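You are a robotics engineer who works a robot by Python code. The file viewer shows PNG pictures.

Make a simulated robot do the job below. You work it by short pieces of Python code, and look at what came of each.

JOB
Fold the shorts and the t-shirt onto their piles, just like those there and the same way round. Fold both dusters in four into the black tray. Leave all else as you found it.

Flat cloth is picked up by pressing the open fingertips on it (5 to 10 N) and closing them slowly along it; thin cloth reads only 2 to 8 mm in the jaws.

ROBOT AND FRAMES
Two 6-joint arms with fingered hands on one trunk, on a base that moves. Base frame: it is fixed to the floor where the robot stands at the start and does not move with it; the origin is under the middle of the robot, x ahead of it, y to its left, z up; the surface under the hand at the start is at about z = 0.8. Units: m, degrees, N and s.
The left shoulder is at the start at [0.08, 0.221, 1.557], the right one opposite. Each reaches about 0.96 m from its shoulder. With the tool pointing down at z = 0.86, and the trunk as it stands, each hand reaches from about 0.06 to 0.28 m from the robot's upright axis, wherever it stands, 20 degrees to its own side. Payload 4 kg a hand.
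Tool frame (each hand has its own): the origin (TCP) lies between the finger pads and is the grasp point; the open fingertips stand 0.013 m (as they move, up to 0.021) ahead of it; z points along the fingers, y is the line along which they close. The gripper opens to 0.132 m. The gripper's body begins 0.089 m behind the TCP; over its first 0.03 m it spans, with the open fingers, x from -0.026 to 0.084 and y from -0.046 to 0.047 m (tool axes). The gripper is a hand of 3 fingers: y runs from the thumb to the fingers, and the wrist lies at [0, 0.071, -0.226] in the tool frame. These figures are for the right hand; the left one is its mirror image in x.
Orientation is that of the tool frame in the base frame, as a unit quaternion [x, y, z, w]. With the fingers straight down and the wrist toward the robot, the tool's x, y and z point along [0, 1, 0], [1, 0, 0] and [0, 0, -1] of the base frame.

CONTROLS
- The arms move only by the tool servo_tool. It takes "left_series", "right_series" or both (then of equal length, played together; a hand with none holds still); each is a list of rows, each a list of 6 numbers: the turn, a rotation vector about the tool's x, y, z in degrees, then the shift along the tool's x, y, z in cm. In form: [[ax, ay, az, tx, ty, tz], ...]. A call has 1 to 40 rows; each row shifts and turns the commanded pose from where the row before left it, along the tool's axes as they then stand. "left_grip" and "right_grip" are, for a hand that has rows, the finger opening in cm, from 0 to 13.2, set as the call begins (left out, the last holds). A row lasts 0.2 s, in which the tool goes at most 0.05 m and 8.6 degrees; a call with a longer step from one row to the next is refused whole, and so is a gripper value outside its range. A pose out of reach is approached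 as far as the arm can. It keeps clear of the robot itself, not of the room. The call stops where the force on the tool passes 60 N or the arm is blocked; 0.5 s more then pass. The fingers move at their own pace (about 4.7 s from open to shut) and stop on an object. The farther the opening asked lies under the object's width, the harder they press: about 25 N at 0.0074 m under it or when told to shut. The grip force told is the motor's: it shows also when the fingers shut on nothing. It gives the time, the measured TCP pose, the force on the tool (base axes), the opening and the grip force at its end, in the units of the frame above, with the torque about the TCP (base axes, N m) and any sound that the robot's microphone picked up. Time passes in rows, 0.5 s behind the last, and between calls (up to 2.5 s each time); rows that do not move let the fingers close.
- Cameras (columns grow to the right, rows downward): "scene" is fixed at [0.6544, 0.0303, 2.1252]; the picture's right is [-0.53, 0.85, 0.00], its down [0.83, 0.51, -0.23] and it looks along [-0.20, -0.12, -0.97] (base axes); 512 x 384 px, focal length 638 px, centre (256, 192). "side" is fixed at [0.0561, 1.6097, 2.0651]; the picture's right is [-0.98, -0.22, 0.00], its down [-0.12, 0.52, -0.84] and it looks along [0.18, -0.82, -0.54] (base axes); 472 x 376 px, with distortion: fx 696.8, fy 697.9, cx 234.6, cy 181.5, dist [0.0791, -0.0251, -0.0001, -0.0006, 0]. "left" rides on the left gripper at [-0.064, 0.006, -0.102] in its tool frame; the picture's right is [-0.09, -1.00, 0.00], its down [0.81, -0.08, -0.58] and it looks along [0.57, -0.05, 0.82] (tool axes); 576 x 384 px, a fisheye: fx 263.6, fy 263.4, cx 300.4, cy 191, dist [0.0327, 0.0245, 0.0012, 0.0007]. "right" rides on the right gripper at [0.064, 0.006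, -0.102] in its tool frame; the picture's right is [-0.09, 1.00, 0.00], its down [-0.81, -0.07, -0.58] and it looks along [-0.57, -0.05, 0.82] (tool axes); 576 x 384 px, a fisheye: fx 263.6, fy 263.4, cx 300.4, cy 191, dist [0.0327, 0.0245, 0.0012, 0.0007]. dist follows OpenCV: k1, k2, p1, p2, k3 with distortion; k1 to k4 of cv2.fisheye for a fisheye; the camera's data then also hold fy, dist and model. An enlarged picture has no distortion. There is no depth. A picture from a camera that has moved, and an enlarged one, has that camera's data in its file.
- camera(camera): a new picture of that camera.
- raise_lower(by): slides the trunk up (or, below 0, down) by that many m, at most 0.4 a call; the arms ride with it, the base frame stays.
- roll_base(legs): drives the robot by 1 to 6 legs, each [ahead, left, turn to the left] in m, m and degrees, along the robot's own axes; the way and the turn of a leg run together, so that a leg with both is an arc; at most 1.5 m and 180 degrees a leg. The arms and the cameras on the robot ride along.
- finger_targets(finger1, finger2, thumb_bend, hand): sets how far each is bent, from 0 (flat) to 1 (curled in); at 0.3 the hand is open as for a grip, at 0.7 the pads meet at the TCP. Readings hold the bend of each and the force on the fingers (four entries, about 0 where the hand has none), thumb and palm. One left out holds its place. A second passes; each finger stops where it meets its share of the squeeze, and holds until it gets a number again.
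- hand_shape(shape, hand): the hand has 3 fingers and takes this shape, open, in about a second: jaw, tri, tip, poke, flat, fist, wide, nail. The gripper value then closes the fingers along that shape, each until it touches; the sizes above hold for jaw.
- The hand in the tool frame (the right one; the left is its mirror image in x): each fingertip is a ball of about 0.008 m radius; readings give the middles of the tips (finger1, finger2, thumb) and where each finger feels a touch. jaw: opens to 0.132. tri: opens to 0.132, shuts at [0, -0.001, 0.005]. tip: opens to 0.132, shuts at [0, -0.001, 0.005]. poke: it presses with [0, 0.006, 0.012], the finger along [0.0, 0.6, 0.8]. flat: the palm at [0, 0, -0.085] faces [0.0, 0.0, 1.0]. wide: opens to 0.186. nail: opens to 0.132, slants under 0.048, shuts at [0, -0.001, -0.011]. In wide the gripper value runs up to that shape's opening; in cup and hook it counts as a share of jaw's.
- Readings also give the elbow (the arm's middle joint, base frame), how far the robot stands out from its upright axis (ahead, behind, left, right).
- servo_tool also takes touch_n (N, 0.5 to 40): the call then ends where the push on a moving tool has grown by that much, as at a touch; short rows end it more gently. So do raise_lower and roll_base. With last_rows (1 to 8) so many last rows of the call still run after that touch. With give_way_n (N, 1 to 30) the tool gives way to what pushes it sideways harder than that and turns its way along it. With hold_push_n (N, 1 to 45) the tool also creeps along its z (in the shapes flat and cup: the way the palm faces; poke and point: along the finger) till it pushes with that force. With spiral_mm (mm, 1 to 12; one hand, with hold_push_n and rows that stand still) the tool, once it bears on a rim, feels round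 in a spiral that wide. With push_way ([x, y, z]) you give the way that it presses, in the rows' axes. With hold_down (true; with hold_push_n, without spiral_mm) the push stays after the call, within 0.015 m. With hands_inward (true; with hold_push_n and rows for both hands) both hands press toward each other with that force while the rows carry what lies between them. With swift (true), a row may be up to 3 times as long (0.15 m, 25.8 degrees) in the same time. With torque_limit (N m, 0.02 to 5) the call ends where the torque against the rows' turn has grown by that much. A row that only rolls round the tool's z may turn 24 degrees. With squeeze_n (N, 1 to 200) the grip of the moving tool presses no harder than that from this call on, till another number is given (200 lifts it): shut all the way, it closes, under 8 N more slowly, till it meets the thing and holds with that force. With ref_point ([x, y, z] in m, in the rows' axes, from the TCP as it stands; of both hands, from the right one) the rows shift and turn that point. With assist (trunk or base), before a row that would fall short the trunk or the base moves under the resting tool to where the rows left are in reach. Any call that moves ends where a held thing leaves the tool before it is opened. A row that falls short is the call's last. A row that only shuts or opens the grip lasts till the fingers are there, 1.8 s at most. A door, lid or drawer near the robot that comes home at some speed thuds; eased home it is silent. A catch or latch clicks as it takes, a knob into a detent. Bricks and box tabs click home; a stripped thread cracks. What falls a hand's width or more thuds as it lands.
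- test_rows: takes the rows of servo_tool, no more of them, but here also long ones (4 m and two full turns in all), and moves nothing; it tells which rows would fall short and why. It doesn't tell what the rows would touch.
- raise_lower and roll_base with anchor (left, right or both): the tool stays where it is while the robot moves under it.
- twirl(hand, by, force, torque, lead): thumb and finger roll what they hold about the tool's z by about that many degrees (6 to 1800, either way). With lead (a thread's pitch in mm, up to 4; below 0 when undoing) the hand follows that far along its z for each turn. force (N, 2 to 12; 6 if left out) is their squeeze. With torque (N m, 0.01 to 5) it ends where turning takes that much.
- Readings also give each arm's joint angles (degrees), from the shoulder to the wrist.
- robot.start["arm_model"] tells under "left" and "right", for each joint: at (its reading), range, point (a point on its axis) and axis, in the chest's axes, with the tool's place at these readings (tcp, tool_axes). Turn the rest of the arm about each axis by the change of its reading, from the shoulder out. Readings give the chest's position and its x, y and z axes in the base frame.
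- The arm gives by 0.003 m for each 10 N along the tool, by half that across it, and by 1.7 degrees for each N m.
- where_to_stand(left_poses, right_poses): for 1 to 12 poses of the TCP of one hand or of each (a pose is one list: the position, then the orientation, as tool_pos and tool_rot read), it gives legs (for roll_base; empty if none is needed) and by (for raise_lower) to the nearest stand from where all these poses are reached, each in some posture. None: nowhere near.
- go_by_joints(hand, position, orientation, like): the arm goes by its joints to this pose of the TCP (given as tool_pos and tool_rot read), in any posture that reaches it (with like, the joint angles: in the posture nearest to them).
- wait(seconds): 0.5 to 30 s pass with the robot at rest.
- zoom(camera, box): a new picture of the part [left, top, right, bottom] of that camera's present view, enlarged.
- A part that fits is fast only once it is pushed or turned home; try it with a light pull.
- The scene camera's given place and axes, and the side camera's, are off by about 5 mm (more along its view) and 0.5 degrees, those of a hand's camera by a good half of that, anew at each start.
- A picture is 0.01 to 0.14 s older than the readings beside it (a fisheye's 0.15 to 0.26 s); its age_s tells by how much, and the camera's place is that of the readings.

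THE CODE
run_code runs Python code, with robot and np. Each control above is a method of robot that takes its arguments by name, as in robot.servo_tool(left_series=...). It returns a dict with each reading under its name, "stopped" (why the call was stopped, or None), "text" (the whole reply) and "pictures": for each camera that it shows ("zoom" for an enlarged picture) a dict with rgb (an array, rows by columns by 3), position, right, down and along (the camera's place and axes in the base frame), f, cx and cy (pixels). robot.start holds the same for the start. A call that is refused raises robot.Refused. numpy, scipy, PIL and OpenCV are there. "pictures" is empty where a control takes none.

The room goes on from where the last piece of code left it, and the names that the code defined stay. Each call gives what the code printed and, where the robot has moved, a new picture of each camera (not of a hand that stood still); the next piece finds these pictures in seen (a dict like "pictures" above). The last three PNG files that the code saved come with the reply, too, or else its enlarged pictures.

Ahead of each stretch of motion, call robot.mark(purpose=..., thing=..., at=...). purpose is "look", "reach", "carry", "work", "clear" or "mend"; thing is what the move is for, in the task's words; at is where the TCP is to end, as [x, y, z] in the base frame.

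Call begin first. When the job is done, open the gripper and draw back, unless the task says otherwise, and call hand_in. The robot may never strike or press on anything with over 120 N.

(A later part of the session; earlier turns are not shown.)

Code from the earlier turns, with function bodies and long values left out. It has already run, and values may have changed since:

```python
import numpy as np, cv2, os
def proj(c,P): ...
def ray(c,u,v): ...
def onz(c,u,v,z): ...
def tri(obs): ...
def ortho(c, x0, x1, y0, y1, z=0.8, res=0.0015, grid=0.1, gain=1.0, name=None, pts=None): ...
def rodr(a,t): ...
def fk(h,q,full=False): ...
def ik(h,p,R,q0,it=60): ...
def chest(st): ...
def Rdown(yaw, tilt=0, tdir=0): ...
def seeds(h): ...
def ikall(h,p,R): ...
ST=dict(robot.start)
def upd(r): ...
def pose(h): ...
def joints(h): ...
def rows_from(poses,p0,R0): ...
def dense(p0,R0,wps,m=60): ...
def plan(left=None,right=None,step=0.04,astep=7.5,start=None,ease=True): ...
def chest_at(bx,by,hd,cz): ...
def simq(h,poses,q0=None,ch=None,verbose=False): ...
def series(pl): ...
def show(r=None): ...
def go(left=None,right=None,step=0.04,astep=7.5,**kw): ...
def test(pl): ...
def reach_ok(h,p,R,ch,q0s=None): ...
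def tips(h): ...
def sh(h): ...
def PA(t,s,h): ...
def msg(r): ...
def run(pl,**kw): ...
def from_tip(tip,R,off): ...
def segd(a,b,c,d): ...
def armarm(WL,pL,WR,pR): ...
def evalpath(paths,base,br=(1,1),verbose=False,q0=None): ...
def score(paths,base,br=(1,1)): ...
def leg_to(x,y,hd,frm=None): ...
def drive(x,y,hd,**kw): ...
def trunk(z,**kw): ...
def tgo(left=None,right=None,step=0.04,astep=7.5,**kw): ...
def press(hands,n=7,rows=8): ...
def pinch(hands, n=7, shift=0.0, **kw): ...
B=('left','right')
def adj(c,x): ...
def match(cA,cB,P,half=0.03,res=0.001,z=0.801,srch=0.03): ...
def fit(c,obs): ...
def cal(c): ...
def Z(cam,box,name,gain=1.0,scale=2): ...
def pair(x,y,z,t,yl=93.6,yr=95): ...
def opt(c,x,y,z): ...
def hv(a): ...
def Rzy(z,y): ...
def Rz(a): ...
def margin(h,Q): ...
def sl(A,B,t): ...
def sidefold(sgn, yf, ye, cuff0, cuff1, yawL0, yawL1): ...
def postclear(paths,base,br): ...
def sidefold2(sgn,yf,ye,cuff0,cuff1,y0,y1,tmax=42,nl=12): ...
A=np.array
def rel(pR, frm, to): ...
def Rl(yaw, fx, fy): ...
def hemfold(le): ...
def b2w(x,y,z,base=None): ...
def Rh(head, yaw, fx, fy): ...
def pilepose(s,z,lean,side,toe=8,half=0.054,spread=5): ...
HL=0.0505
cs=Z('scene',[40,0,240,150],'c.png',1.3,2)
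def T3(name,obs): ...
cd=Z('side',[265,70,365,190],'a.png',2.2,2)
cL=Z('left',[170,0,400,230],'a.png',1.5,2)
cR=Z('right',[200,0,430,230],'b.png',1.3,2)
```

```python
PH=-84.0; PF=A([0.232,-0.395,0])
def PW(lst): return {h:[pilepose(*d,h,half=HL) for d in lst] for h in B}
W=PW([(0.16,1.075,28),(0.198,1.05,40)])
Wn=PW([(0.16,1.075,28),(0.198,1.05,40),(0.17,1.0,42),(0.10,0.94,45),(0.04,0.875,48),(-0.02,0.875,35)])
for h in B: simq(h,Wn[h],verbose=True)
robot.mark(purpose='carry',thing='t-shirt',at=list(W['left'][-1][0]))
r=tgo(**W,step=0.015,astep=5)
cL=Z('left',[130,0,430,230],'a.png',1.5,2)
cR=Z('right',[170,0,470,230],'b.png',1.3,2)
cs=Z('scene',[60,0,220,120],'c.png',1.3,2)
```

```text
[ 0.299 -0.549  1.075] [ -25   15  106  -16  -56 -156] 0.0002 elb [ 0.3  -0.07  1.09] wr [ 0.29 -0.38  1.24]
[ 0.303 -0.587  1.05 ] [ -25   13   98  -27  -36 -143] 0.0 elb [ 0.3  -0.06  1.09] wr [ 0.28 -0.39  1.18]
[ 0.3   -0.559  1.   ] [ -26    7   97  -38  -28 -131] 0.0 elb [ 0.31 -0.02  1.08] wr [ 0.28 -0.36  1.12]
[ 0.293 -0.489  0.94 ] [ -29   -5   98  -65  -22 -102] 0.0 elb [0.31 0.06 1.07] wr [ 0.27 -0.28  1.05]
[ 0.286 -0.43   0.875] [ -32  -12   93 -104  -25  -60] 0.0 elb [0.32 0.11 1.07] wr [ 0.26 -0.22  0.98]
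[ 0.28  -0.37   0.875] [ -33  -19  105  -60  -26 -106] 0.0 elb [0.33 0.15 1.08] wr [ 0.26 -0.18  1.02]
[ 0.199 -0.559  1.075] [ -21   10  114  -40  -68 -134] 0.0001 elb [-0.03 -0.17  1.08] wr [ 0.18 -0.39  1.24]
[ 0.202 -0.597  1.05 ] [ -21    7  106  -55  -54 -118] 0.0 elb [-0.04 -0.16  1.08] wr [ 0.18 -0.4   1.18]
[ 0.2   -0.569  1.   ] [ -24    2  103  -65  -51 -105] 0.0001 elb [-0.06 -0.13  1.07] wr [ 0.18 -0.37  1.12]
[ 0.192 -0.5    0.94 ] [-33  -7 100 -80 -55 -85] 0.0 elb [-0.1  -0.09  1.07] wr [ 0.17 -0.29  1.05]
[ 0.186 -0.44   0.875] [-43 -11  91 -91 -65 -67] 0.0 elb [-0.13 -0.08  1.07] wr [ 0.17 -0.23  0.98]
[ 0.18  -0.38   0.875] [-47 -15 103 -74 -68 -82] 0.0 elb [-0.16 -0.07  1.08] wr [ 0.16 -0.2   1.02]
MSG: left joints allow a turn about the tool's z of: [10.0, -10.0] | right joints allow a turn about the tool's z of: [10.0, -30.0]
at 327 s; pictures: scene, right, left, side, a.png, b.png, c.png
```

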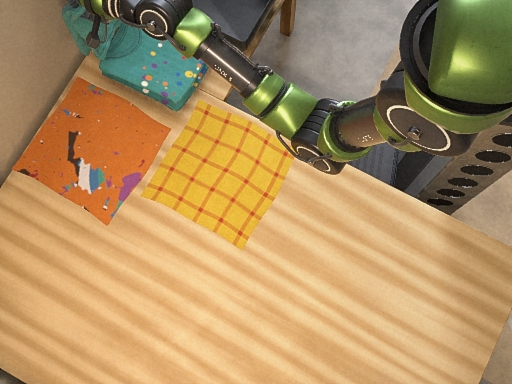

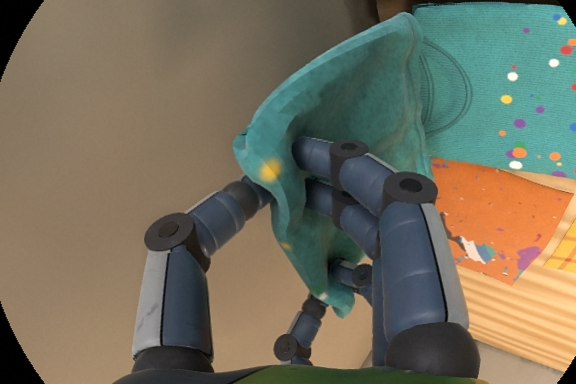

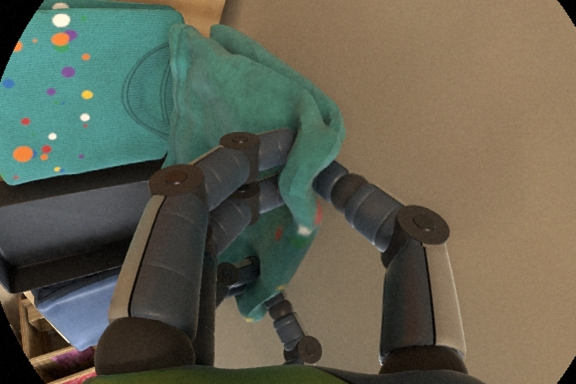

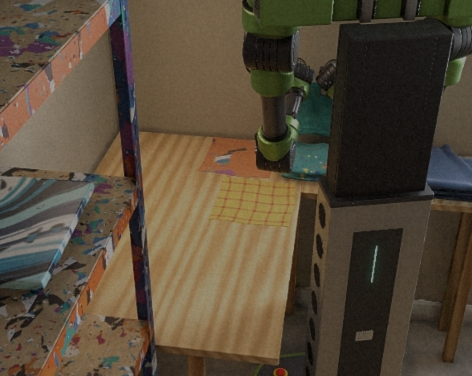

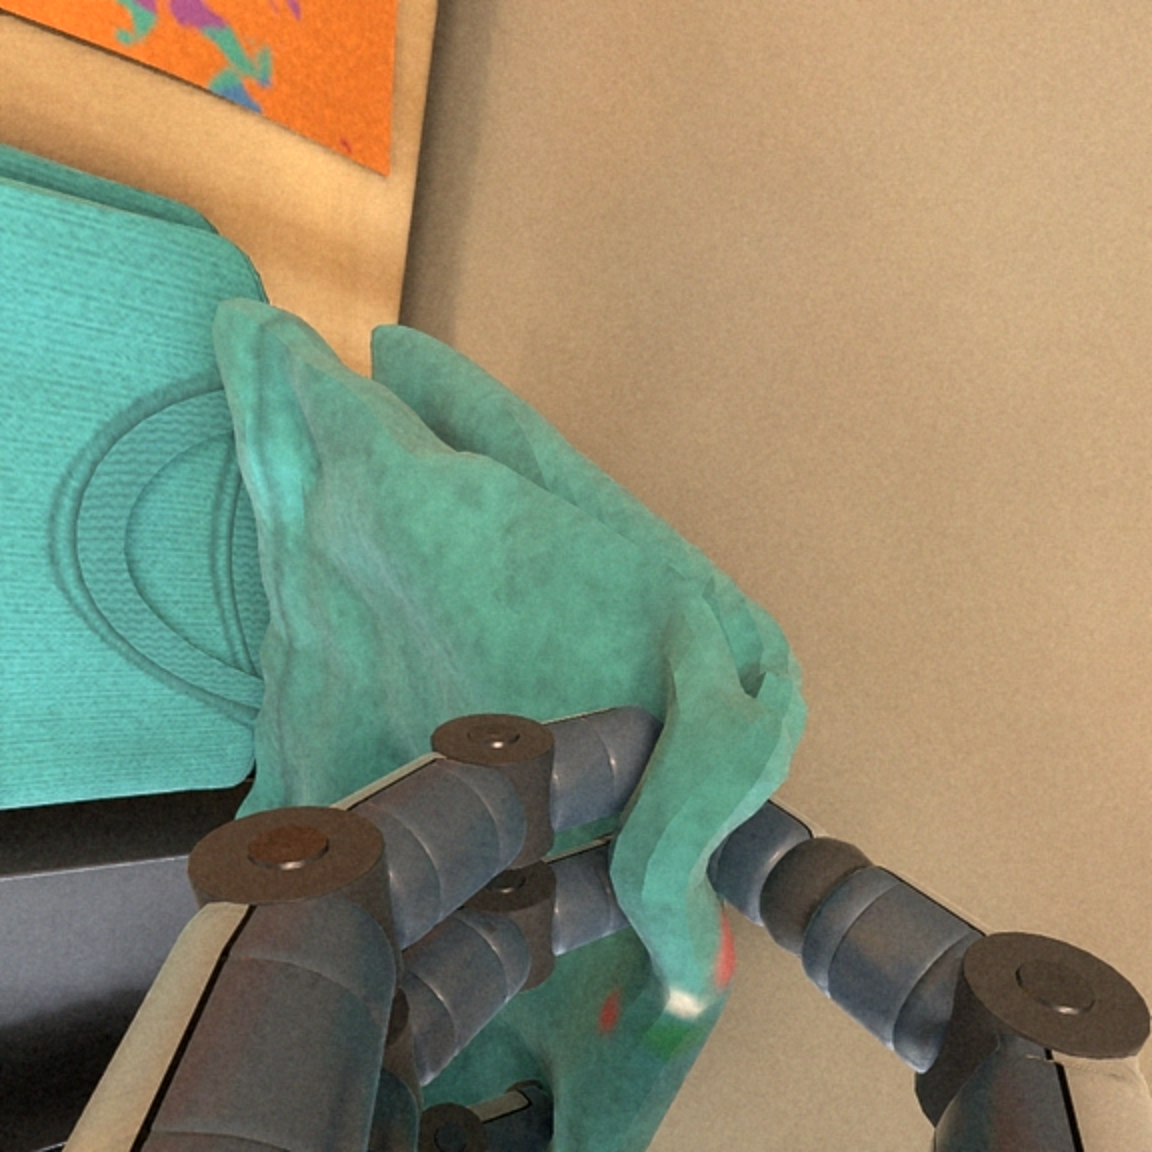

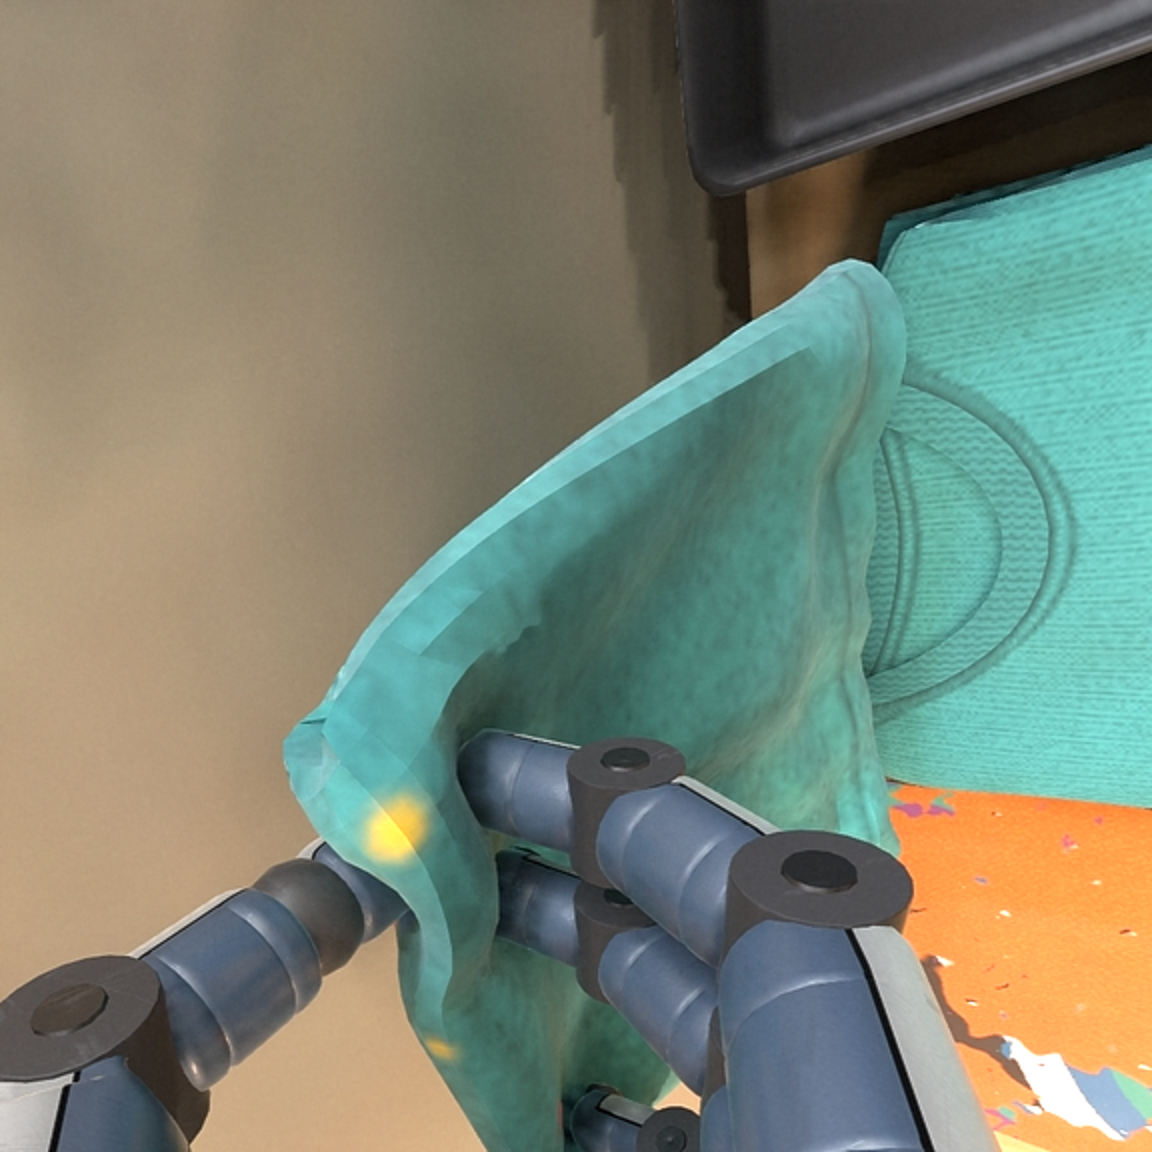

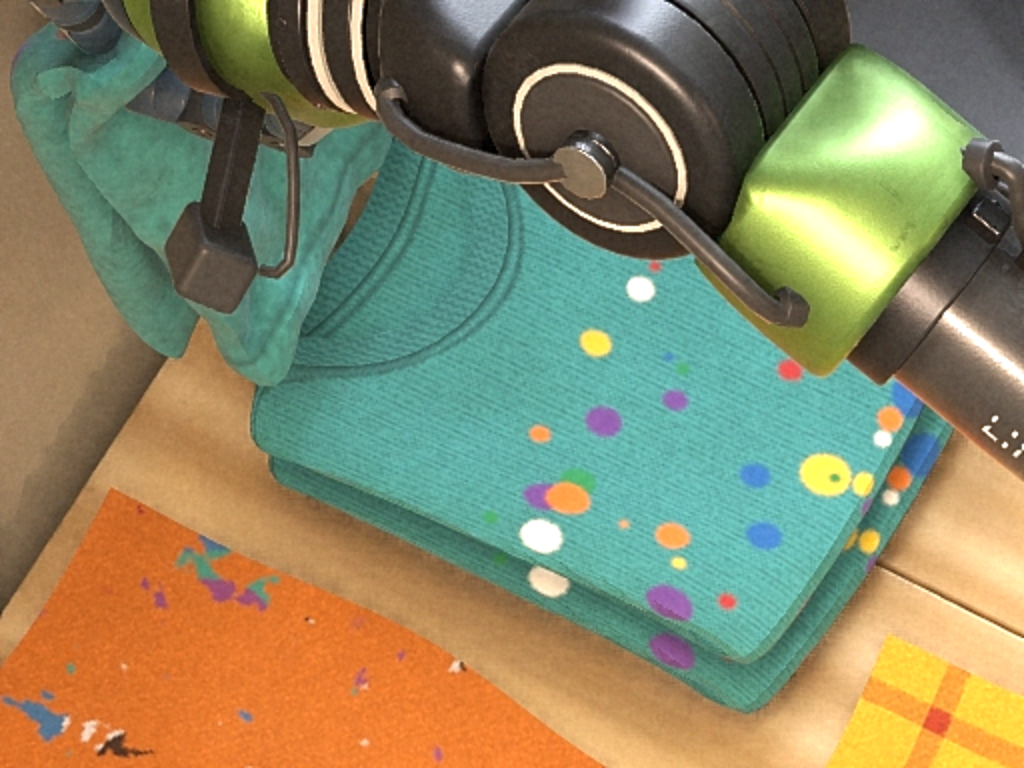

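```python
W=PW([(0.212,1.015,39),(0.188,0.996,38),(0.15,0.982,38),(0.112,0.956,40)])
robot.mark(purpose='carry',thing='t-shirt',at=list(W['left'][-1][0]))
r=tgo(**W,step=0.012,astep=5)
print(ST['left_contact_force'],ST['right_contact_force'])
cL=Z('left',[130,0,430,230],'a.png',1.5,2)
cR=Z('right',[170,0,470,230],'b.png',1.3,2)
cs=Z('scene',[60,0,220,120],'c.png',1.3,2)
```

```text
MSG: left joints allow a turn about the tool's z of: [0.0, -10.0] | right joints allow a turn about the tool's z of: [10.0, -50.0]
[0.8, -0.6, -0.4] [-0.1, -1.0, -0.5]
at 334 s; pictures: scene, right, left, side, a.png, b.png, c.png
```

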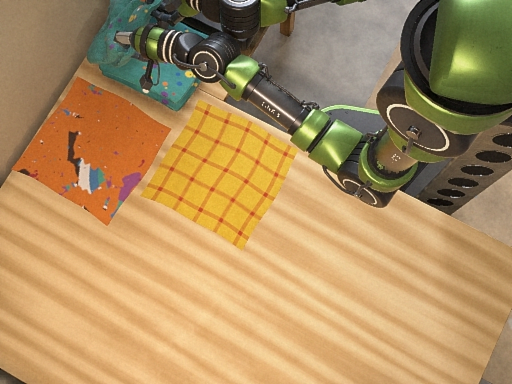

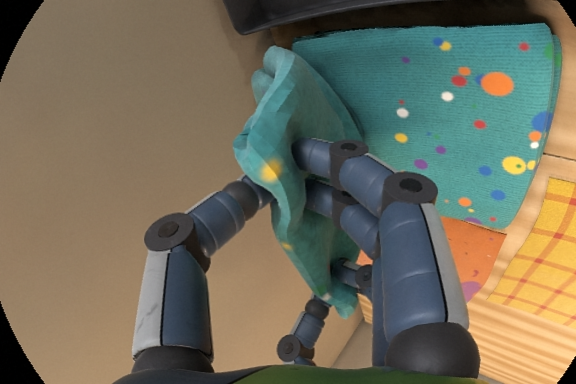

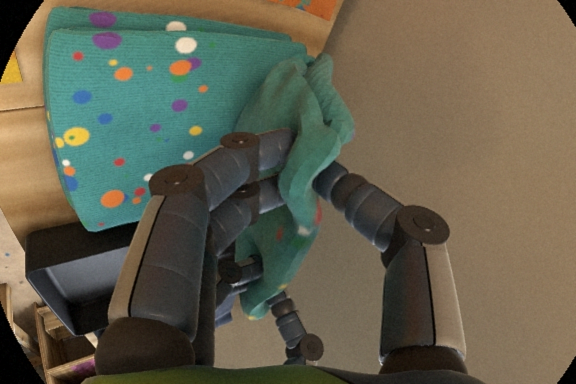

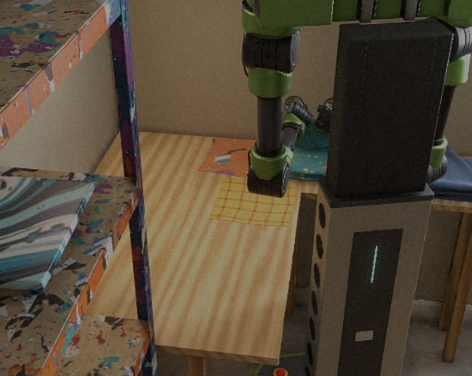

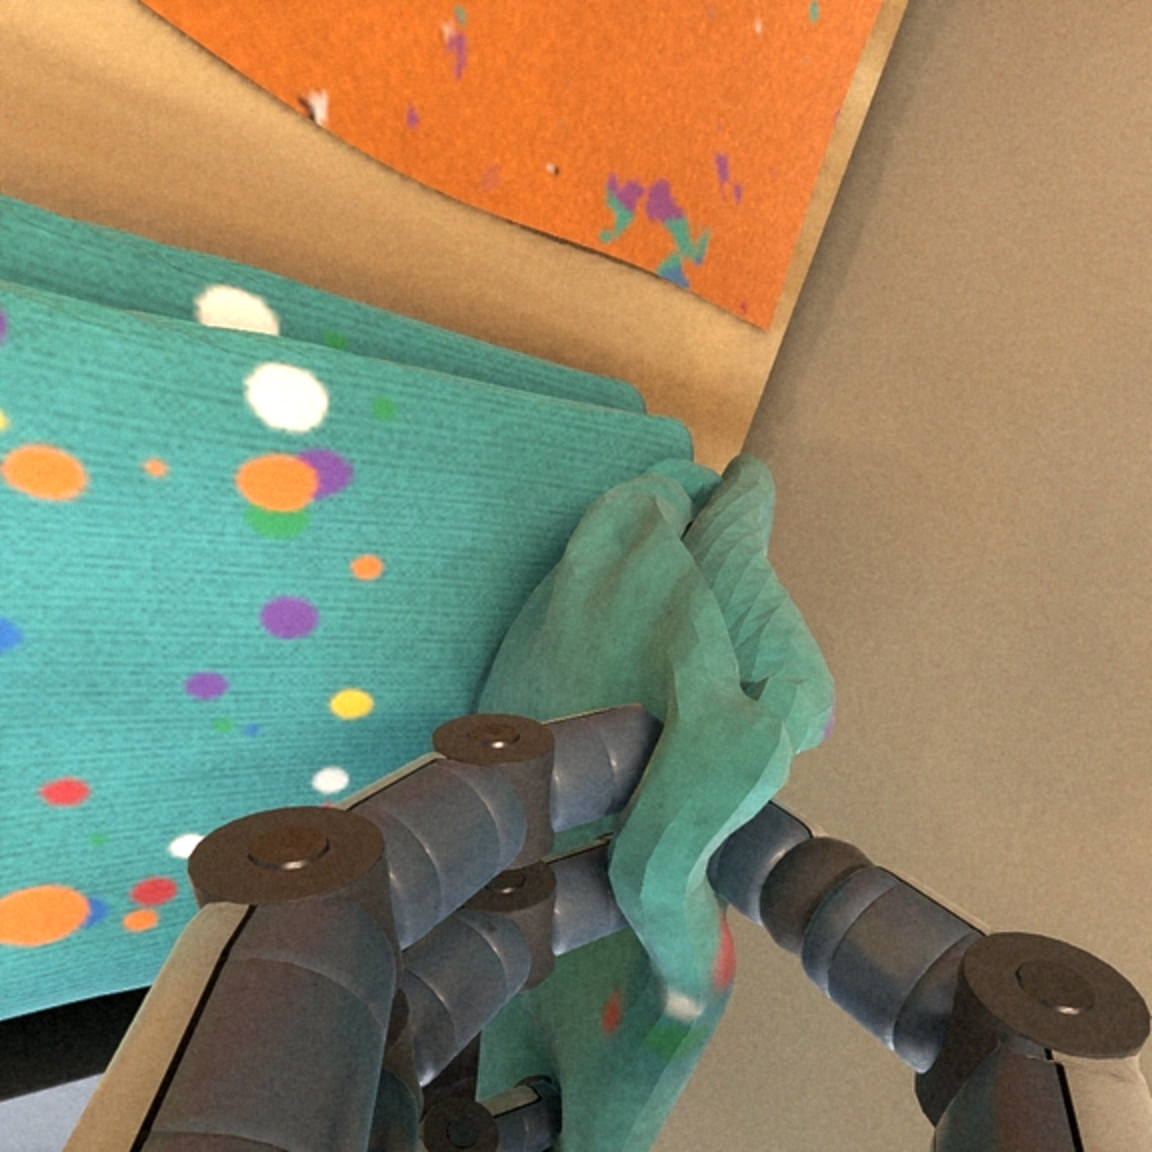

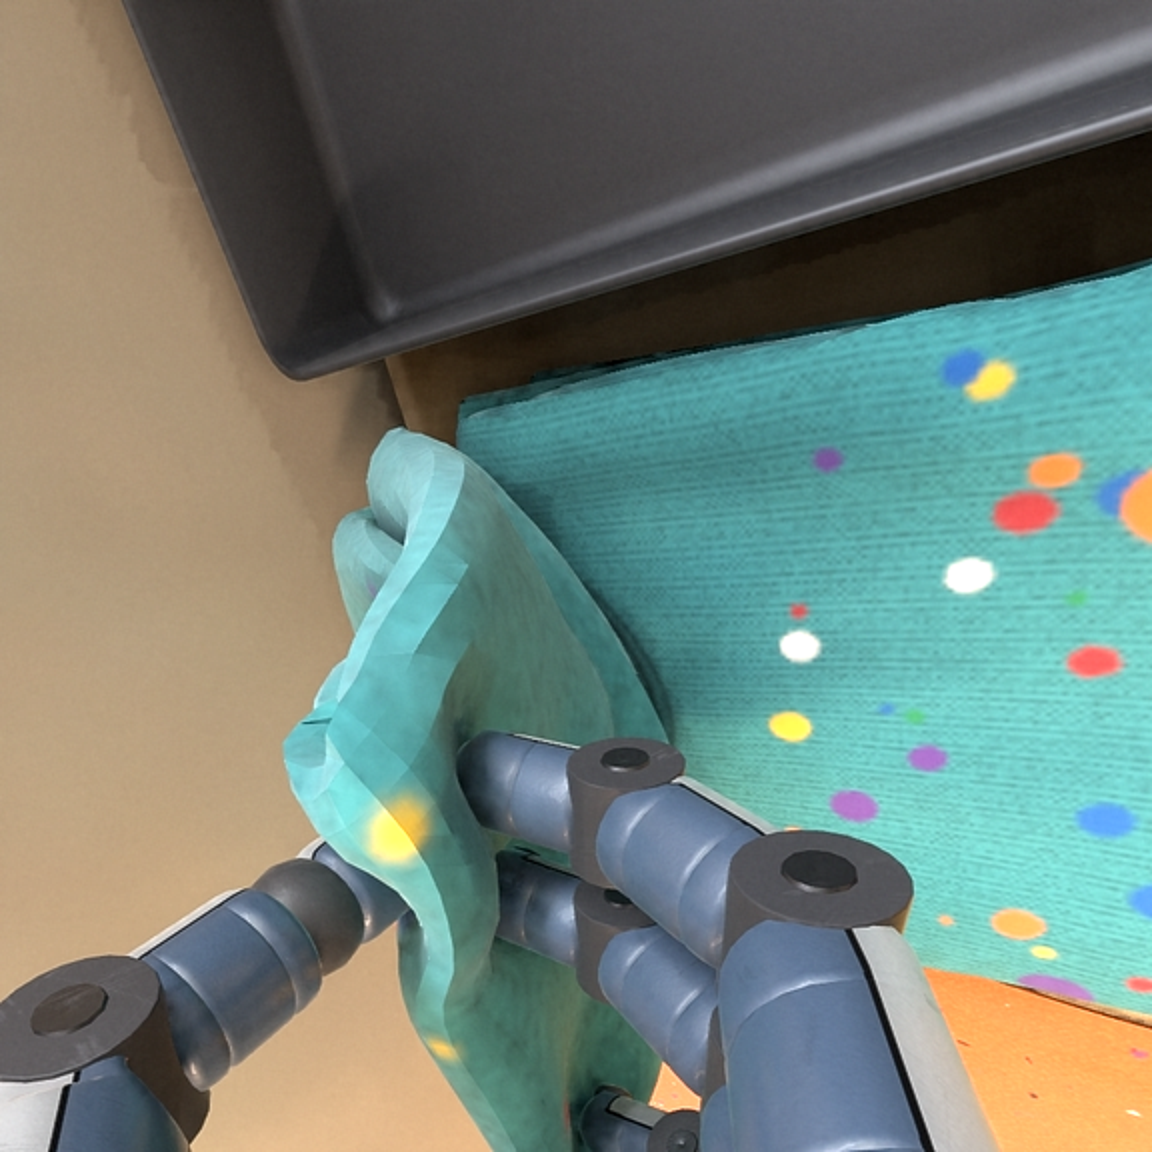

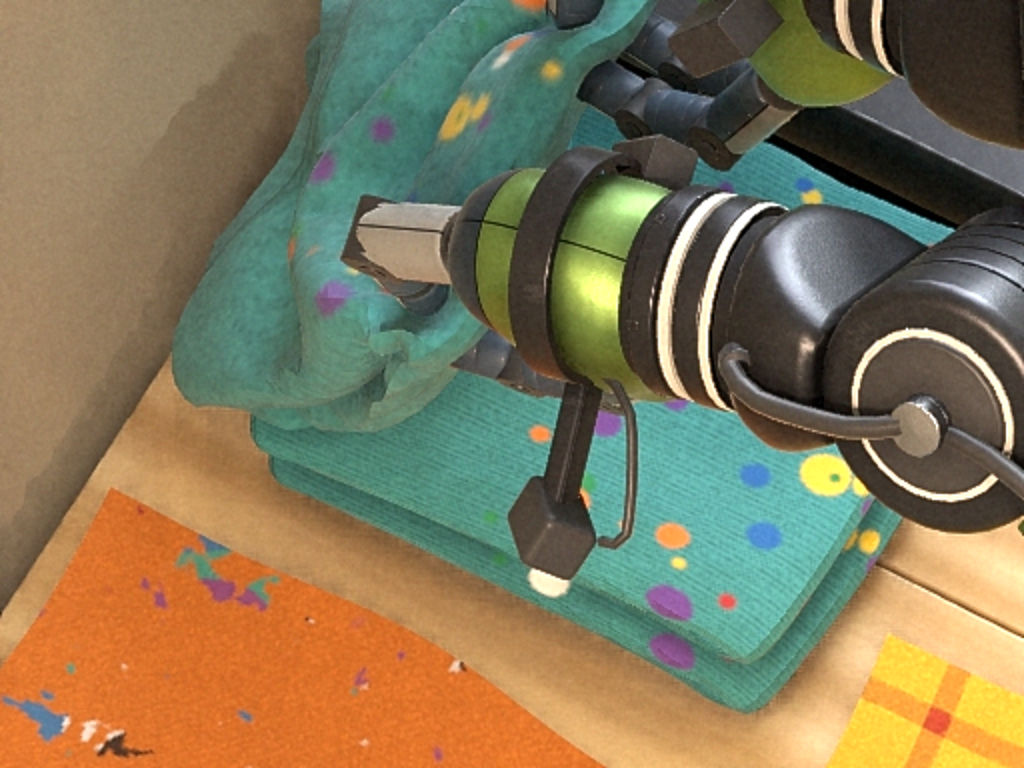

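```python
PF=A([0.233,-0.395,0])
W=PW([(0.075,0.918,44),(0.042,0.876,48)])
robot.mark(purpose='carry',thing='t-shirt',at=list(W['left'][-1][0]))
r=tgo(**W,step=0.012,astep=5)
print(ST['left_contact_force'],ST['right_contact_force'],joints('left'),joints('right'))
cL=Z('left',[130,0,430,230],'a.png',1.5,2)
cR=Z('right',[170,0,470,230],'b.png',1.3,2)
cs=Z('scene',[70,0,230,120],'c.png',1.3,2)
```

```text
MSG: left joints allow a turn about the tool's z of: [10.0, 0.0] | right joints allow a turn about the tool's z of: [0.0, -60.0]
[1.6, -1.1, -0.3] [0.0, -1.8, -0.3] [ -30.   -12.8   92.4 -108.1  -23.3  -55.3] [-43.8  -9.5  89.8 -91.3 -65.6 -67.2]
at 342 s; pictures: scene, right, left, side, a.png, b.png, c.png
```

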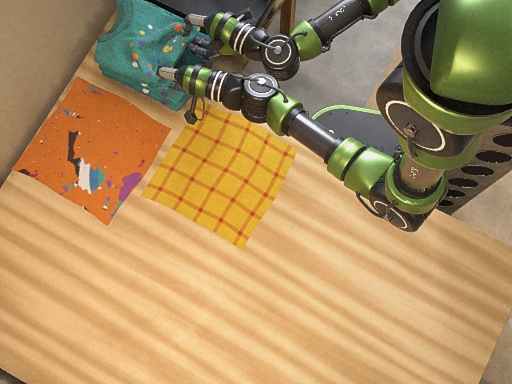

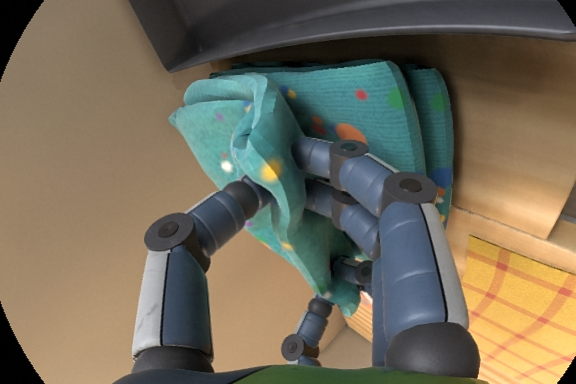

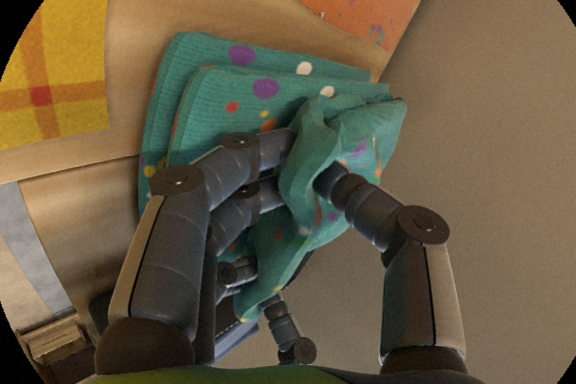

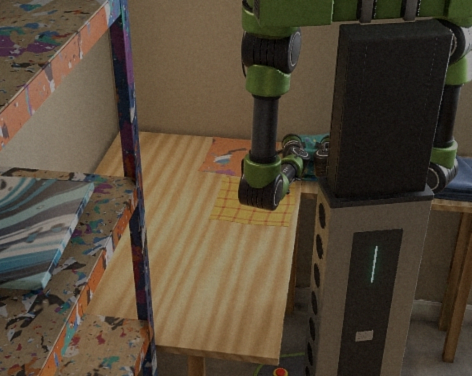

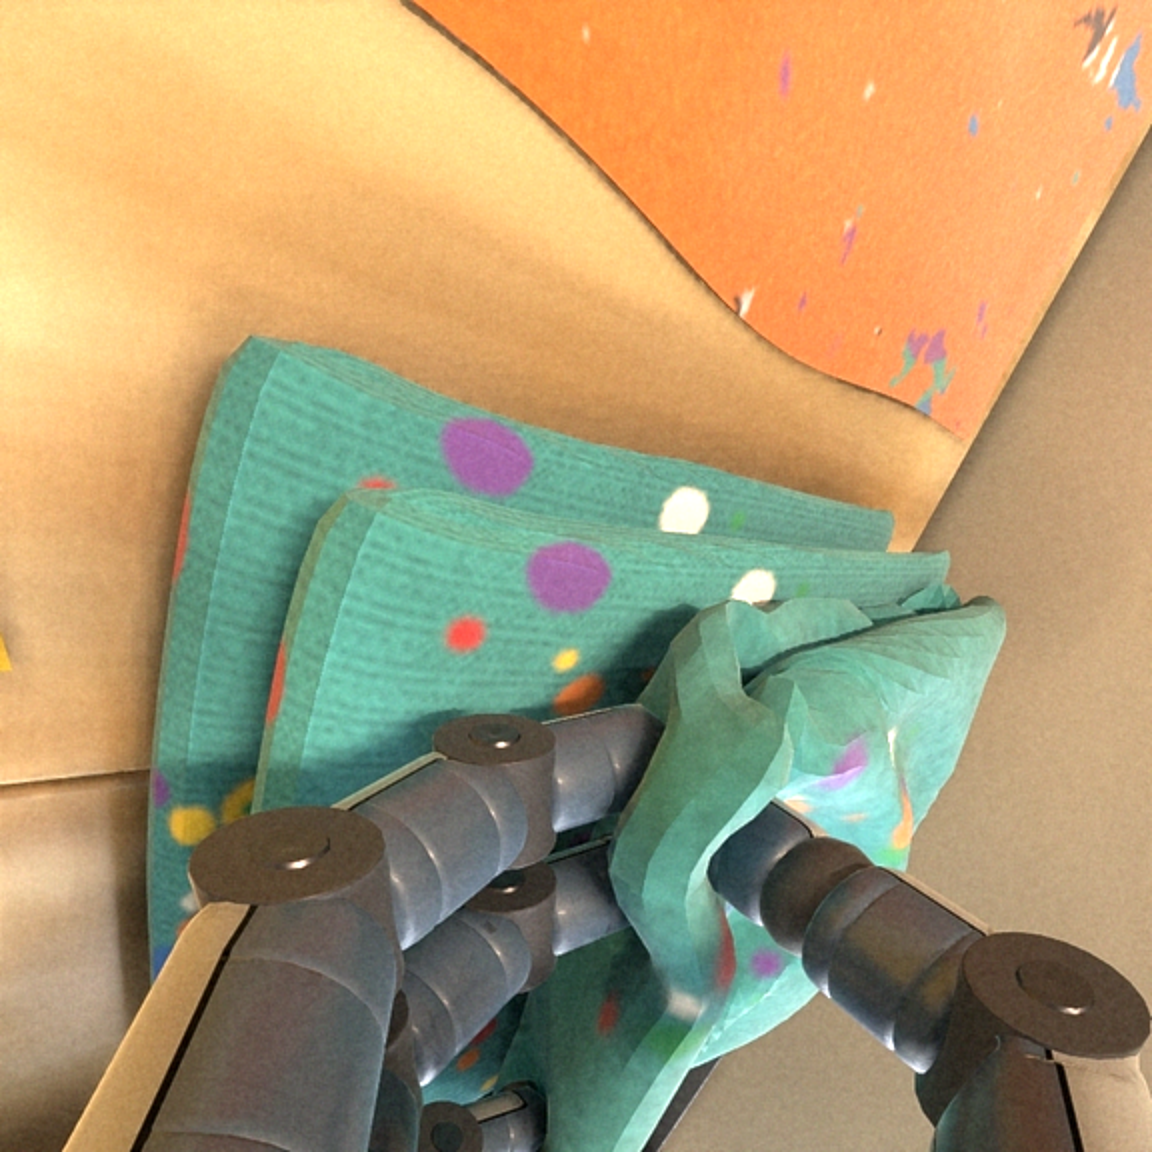

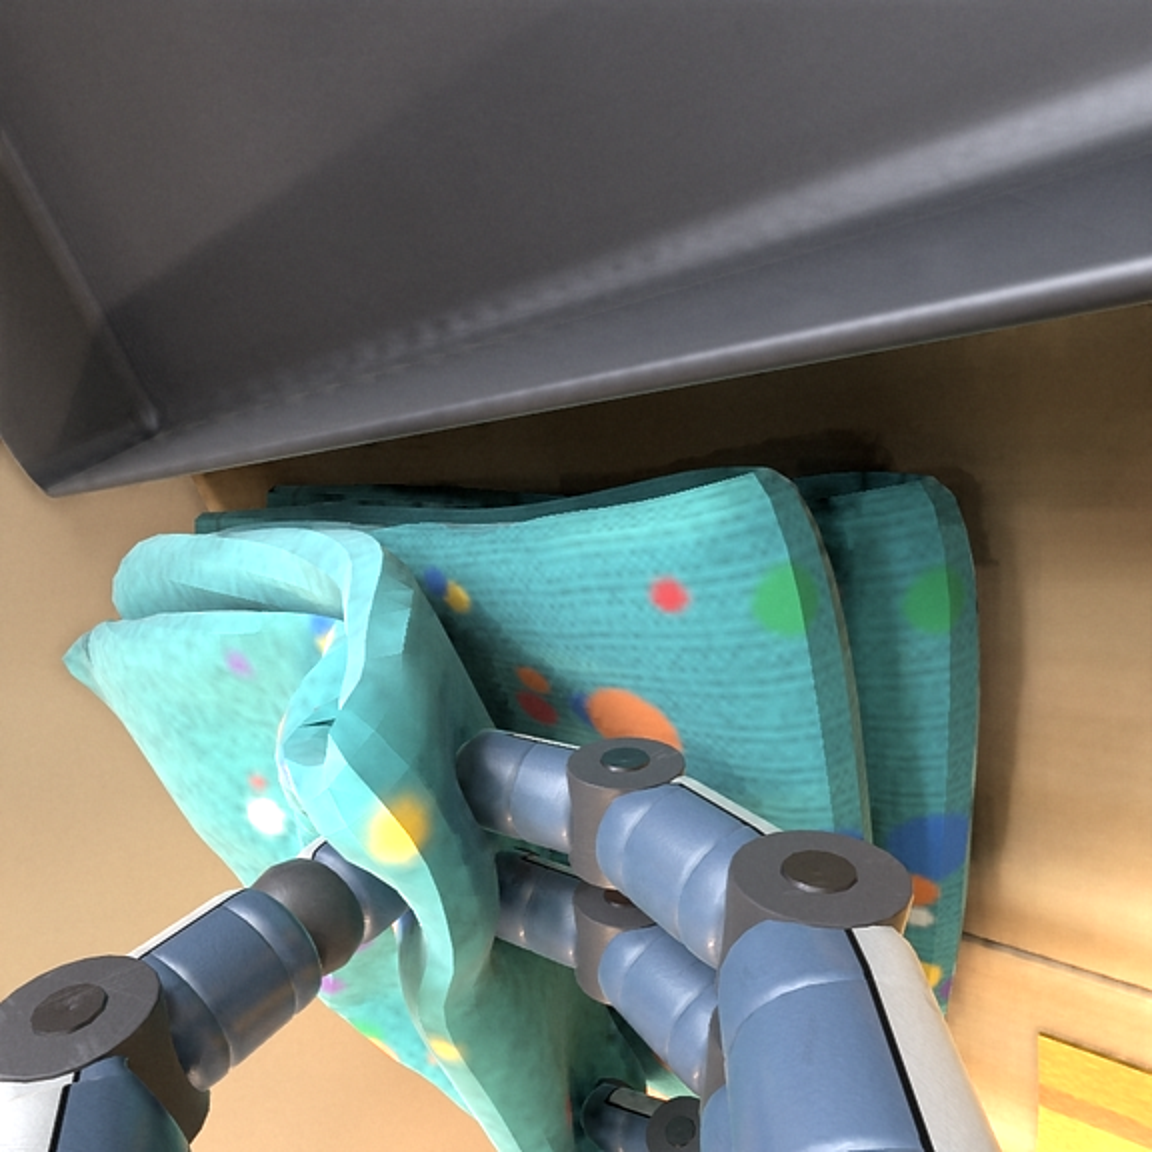

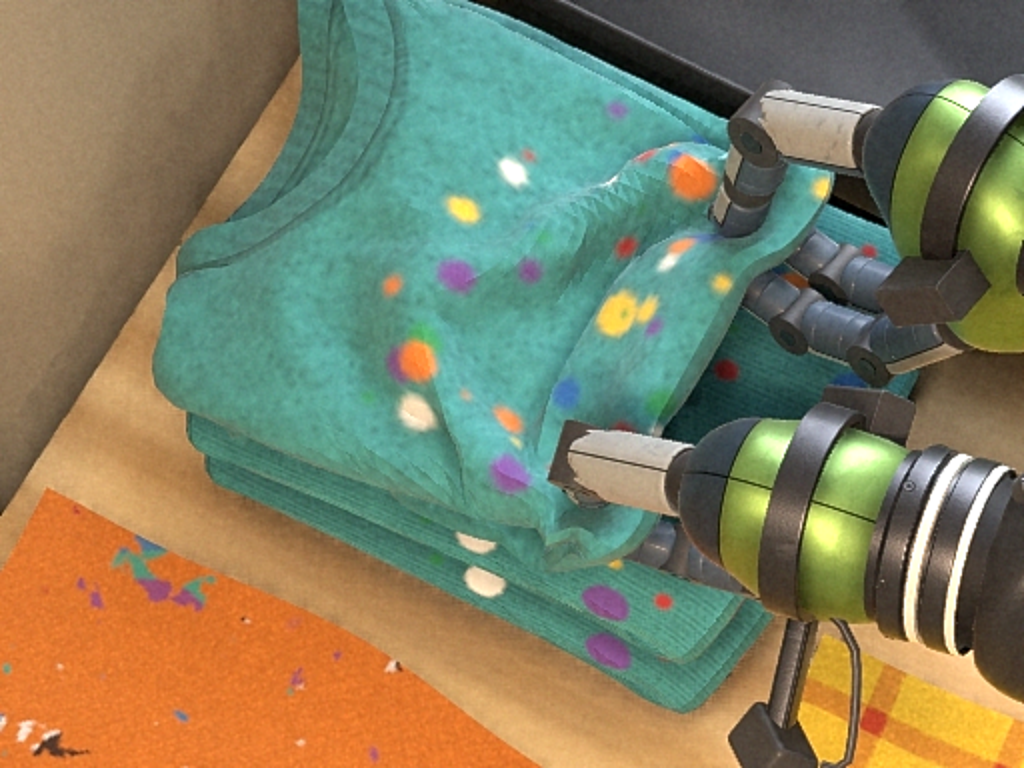

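```python
print(T3('white2',[(cs,513,172),(cR,265,815)]))
print(T3('purple',[(cs,617,110),(cR,238,662)]))
for n,uv,ref in [('white',(415,412),(0.311,-0.481)),('yellow',(463,209),(0.242,-0.505)),('white2',(513,172),(0.217,-0.502)),('purple',(617,110),(0.171,-0.498)),('neck',(180,250),(0.299,-0.608)),('shoulder',(158,385),(0.332,-0.585)),('collar low',(385,130),(0.246,-0.54))]:
    print(n,onz(cs,uv[0]/2,uv[1]/2,0.866).round(3),ref)
```

```text
white2 [ 0.2082 -0.5251  0.8799] [0.0006 0.0006]
[ 0.20817789 -0.52509914  0.87990931]
purple [ 0.1682 -0.5108  0.8722] [0.0005 0.0005]
[ 0.16823551 -0.51083606  0.87216284]
white [ 0.294 -0.51   0.866] (0.311, -0.481)
yellow [ 0.224 -0.538  0.866] (0.242, -0.505)
white2 [ 0.204 -0.531  0.866] (0.217, -0.502)
purple [ 0.166 -0.513  0.866] (0.171, -0.498)
neck [ 0.286 -0.611  0.866] (0.299, -0.608)
shoulder [ 0.33  -0.59   0.866] (0.332, -0.585)
collar low [ 0.213 -0.577  0.866] (0.246, -0.54)
at 342 s; pictures: none, as the robot has not moved
```

```python
PF=A([0.237,-0.395,0])
W=PW([(0.027,0.872,48)])
robot.mark(purpose='carry',thing='t-shirt',at=list(W['left'][-1][0]))
r=tgo(**W,step=0.007,astep=5)
W=PW([(0.0,0.872,42),(-0.03,0.874,35),(-0.045,0.915,28)])
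robot.mark(purpose='clear',thing='t-shirt',at=list(W['left'][-1][0]))
r=robot.servo_tool(left_series=[[0]*6]*6,right_series=[[0]*6]*6,left_grip=3.6,right_grip=3.6); upd(r); msg(r)
print(ST['left_contact_force'],ST['right_contact_force'])
r=tgo(**W,step=0.012,astep=5)
cL=Z('left',[130,0,430,230],'a.png',1.5,2)
cR=Z('right',[170,0,470,230],'b.png',1.3,2)
cs=Z('scene',[70,0,230,120],'c.png',1.3,2)
```

```text
MSG: left joints allow a turn about the tool's z of: [10.0, 0.0] | right joints allow a turn about the tool's z of: [0.0, -60.0]
MSG: left_touch: [[-0.0155, 0.0331, 0.0101], -, -] | right_touch: [[0.0161, 0.0331, 0.0098], -, -] | left joints allow a turn about the tool's z of: [10.0, 0.0] | right joints allow a turn about the tool's z of: [0.0, -60.0]
[1.7, -0.6, 0.4] [-1.2, -1.4, 0.1]
MSG: left joints allow a turn about the tool's z of: [10.0, -20.0] | right joints allow a turn about the tool's z of: [20.0, -60.0]
at 349 s; pictures: scene, right, left, side, a.png, b.png, c.png
```

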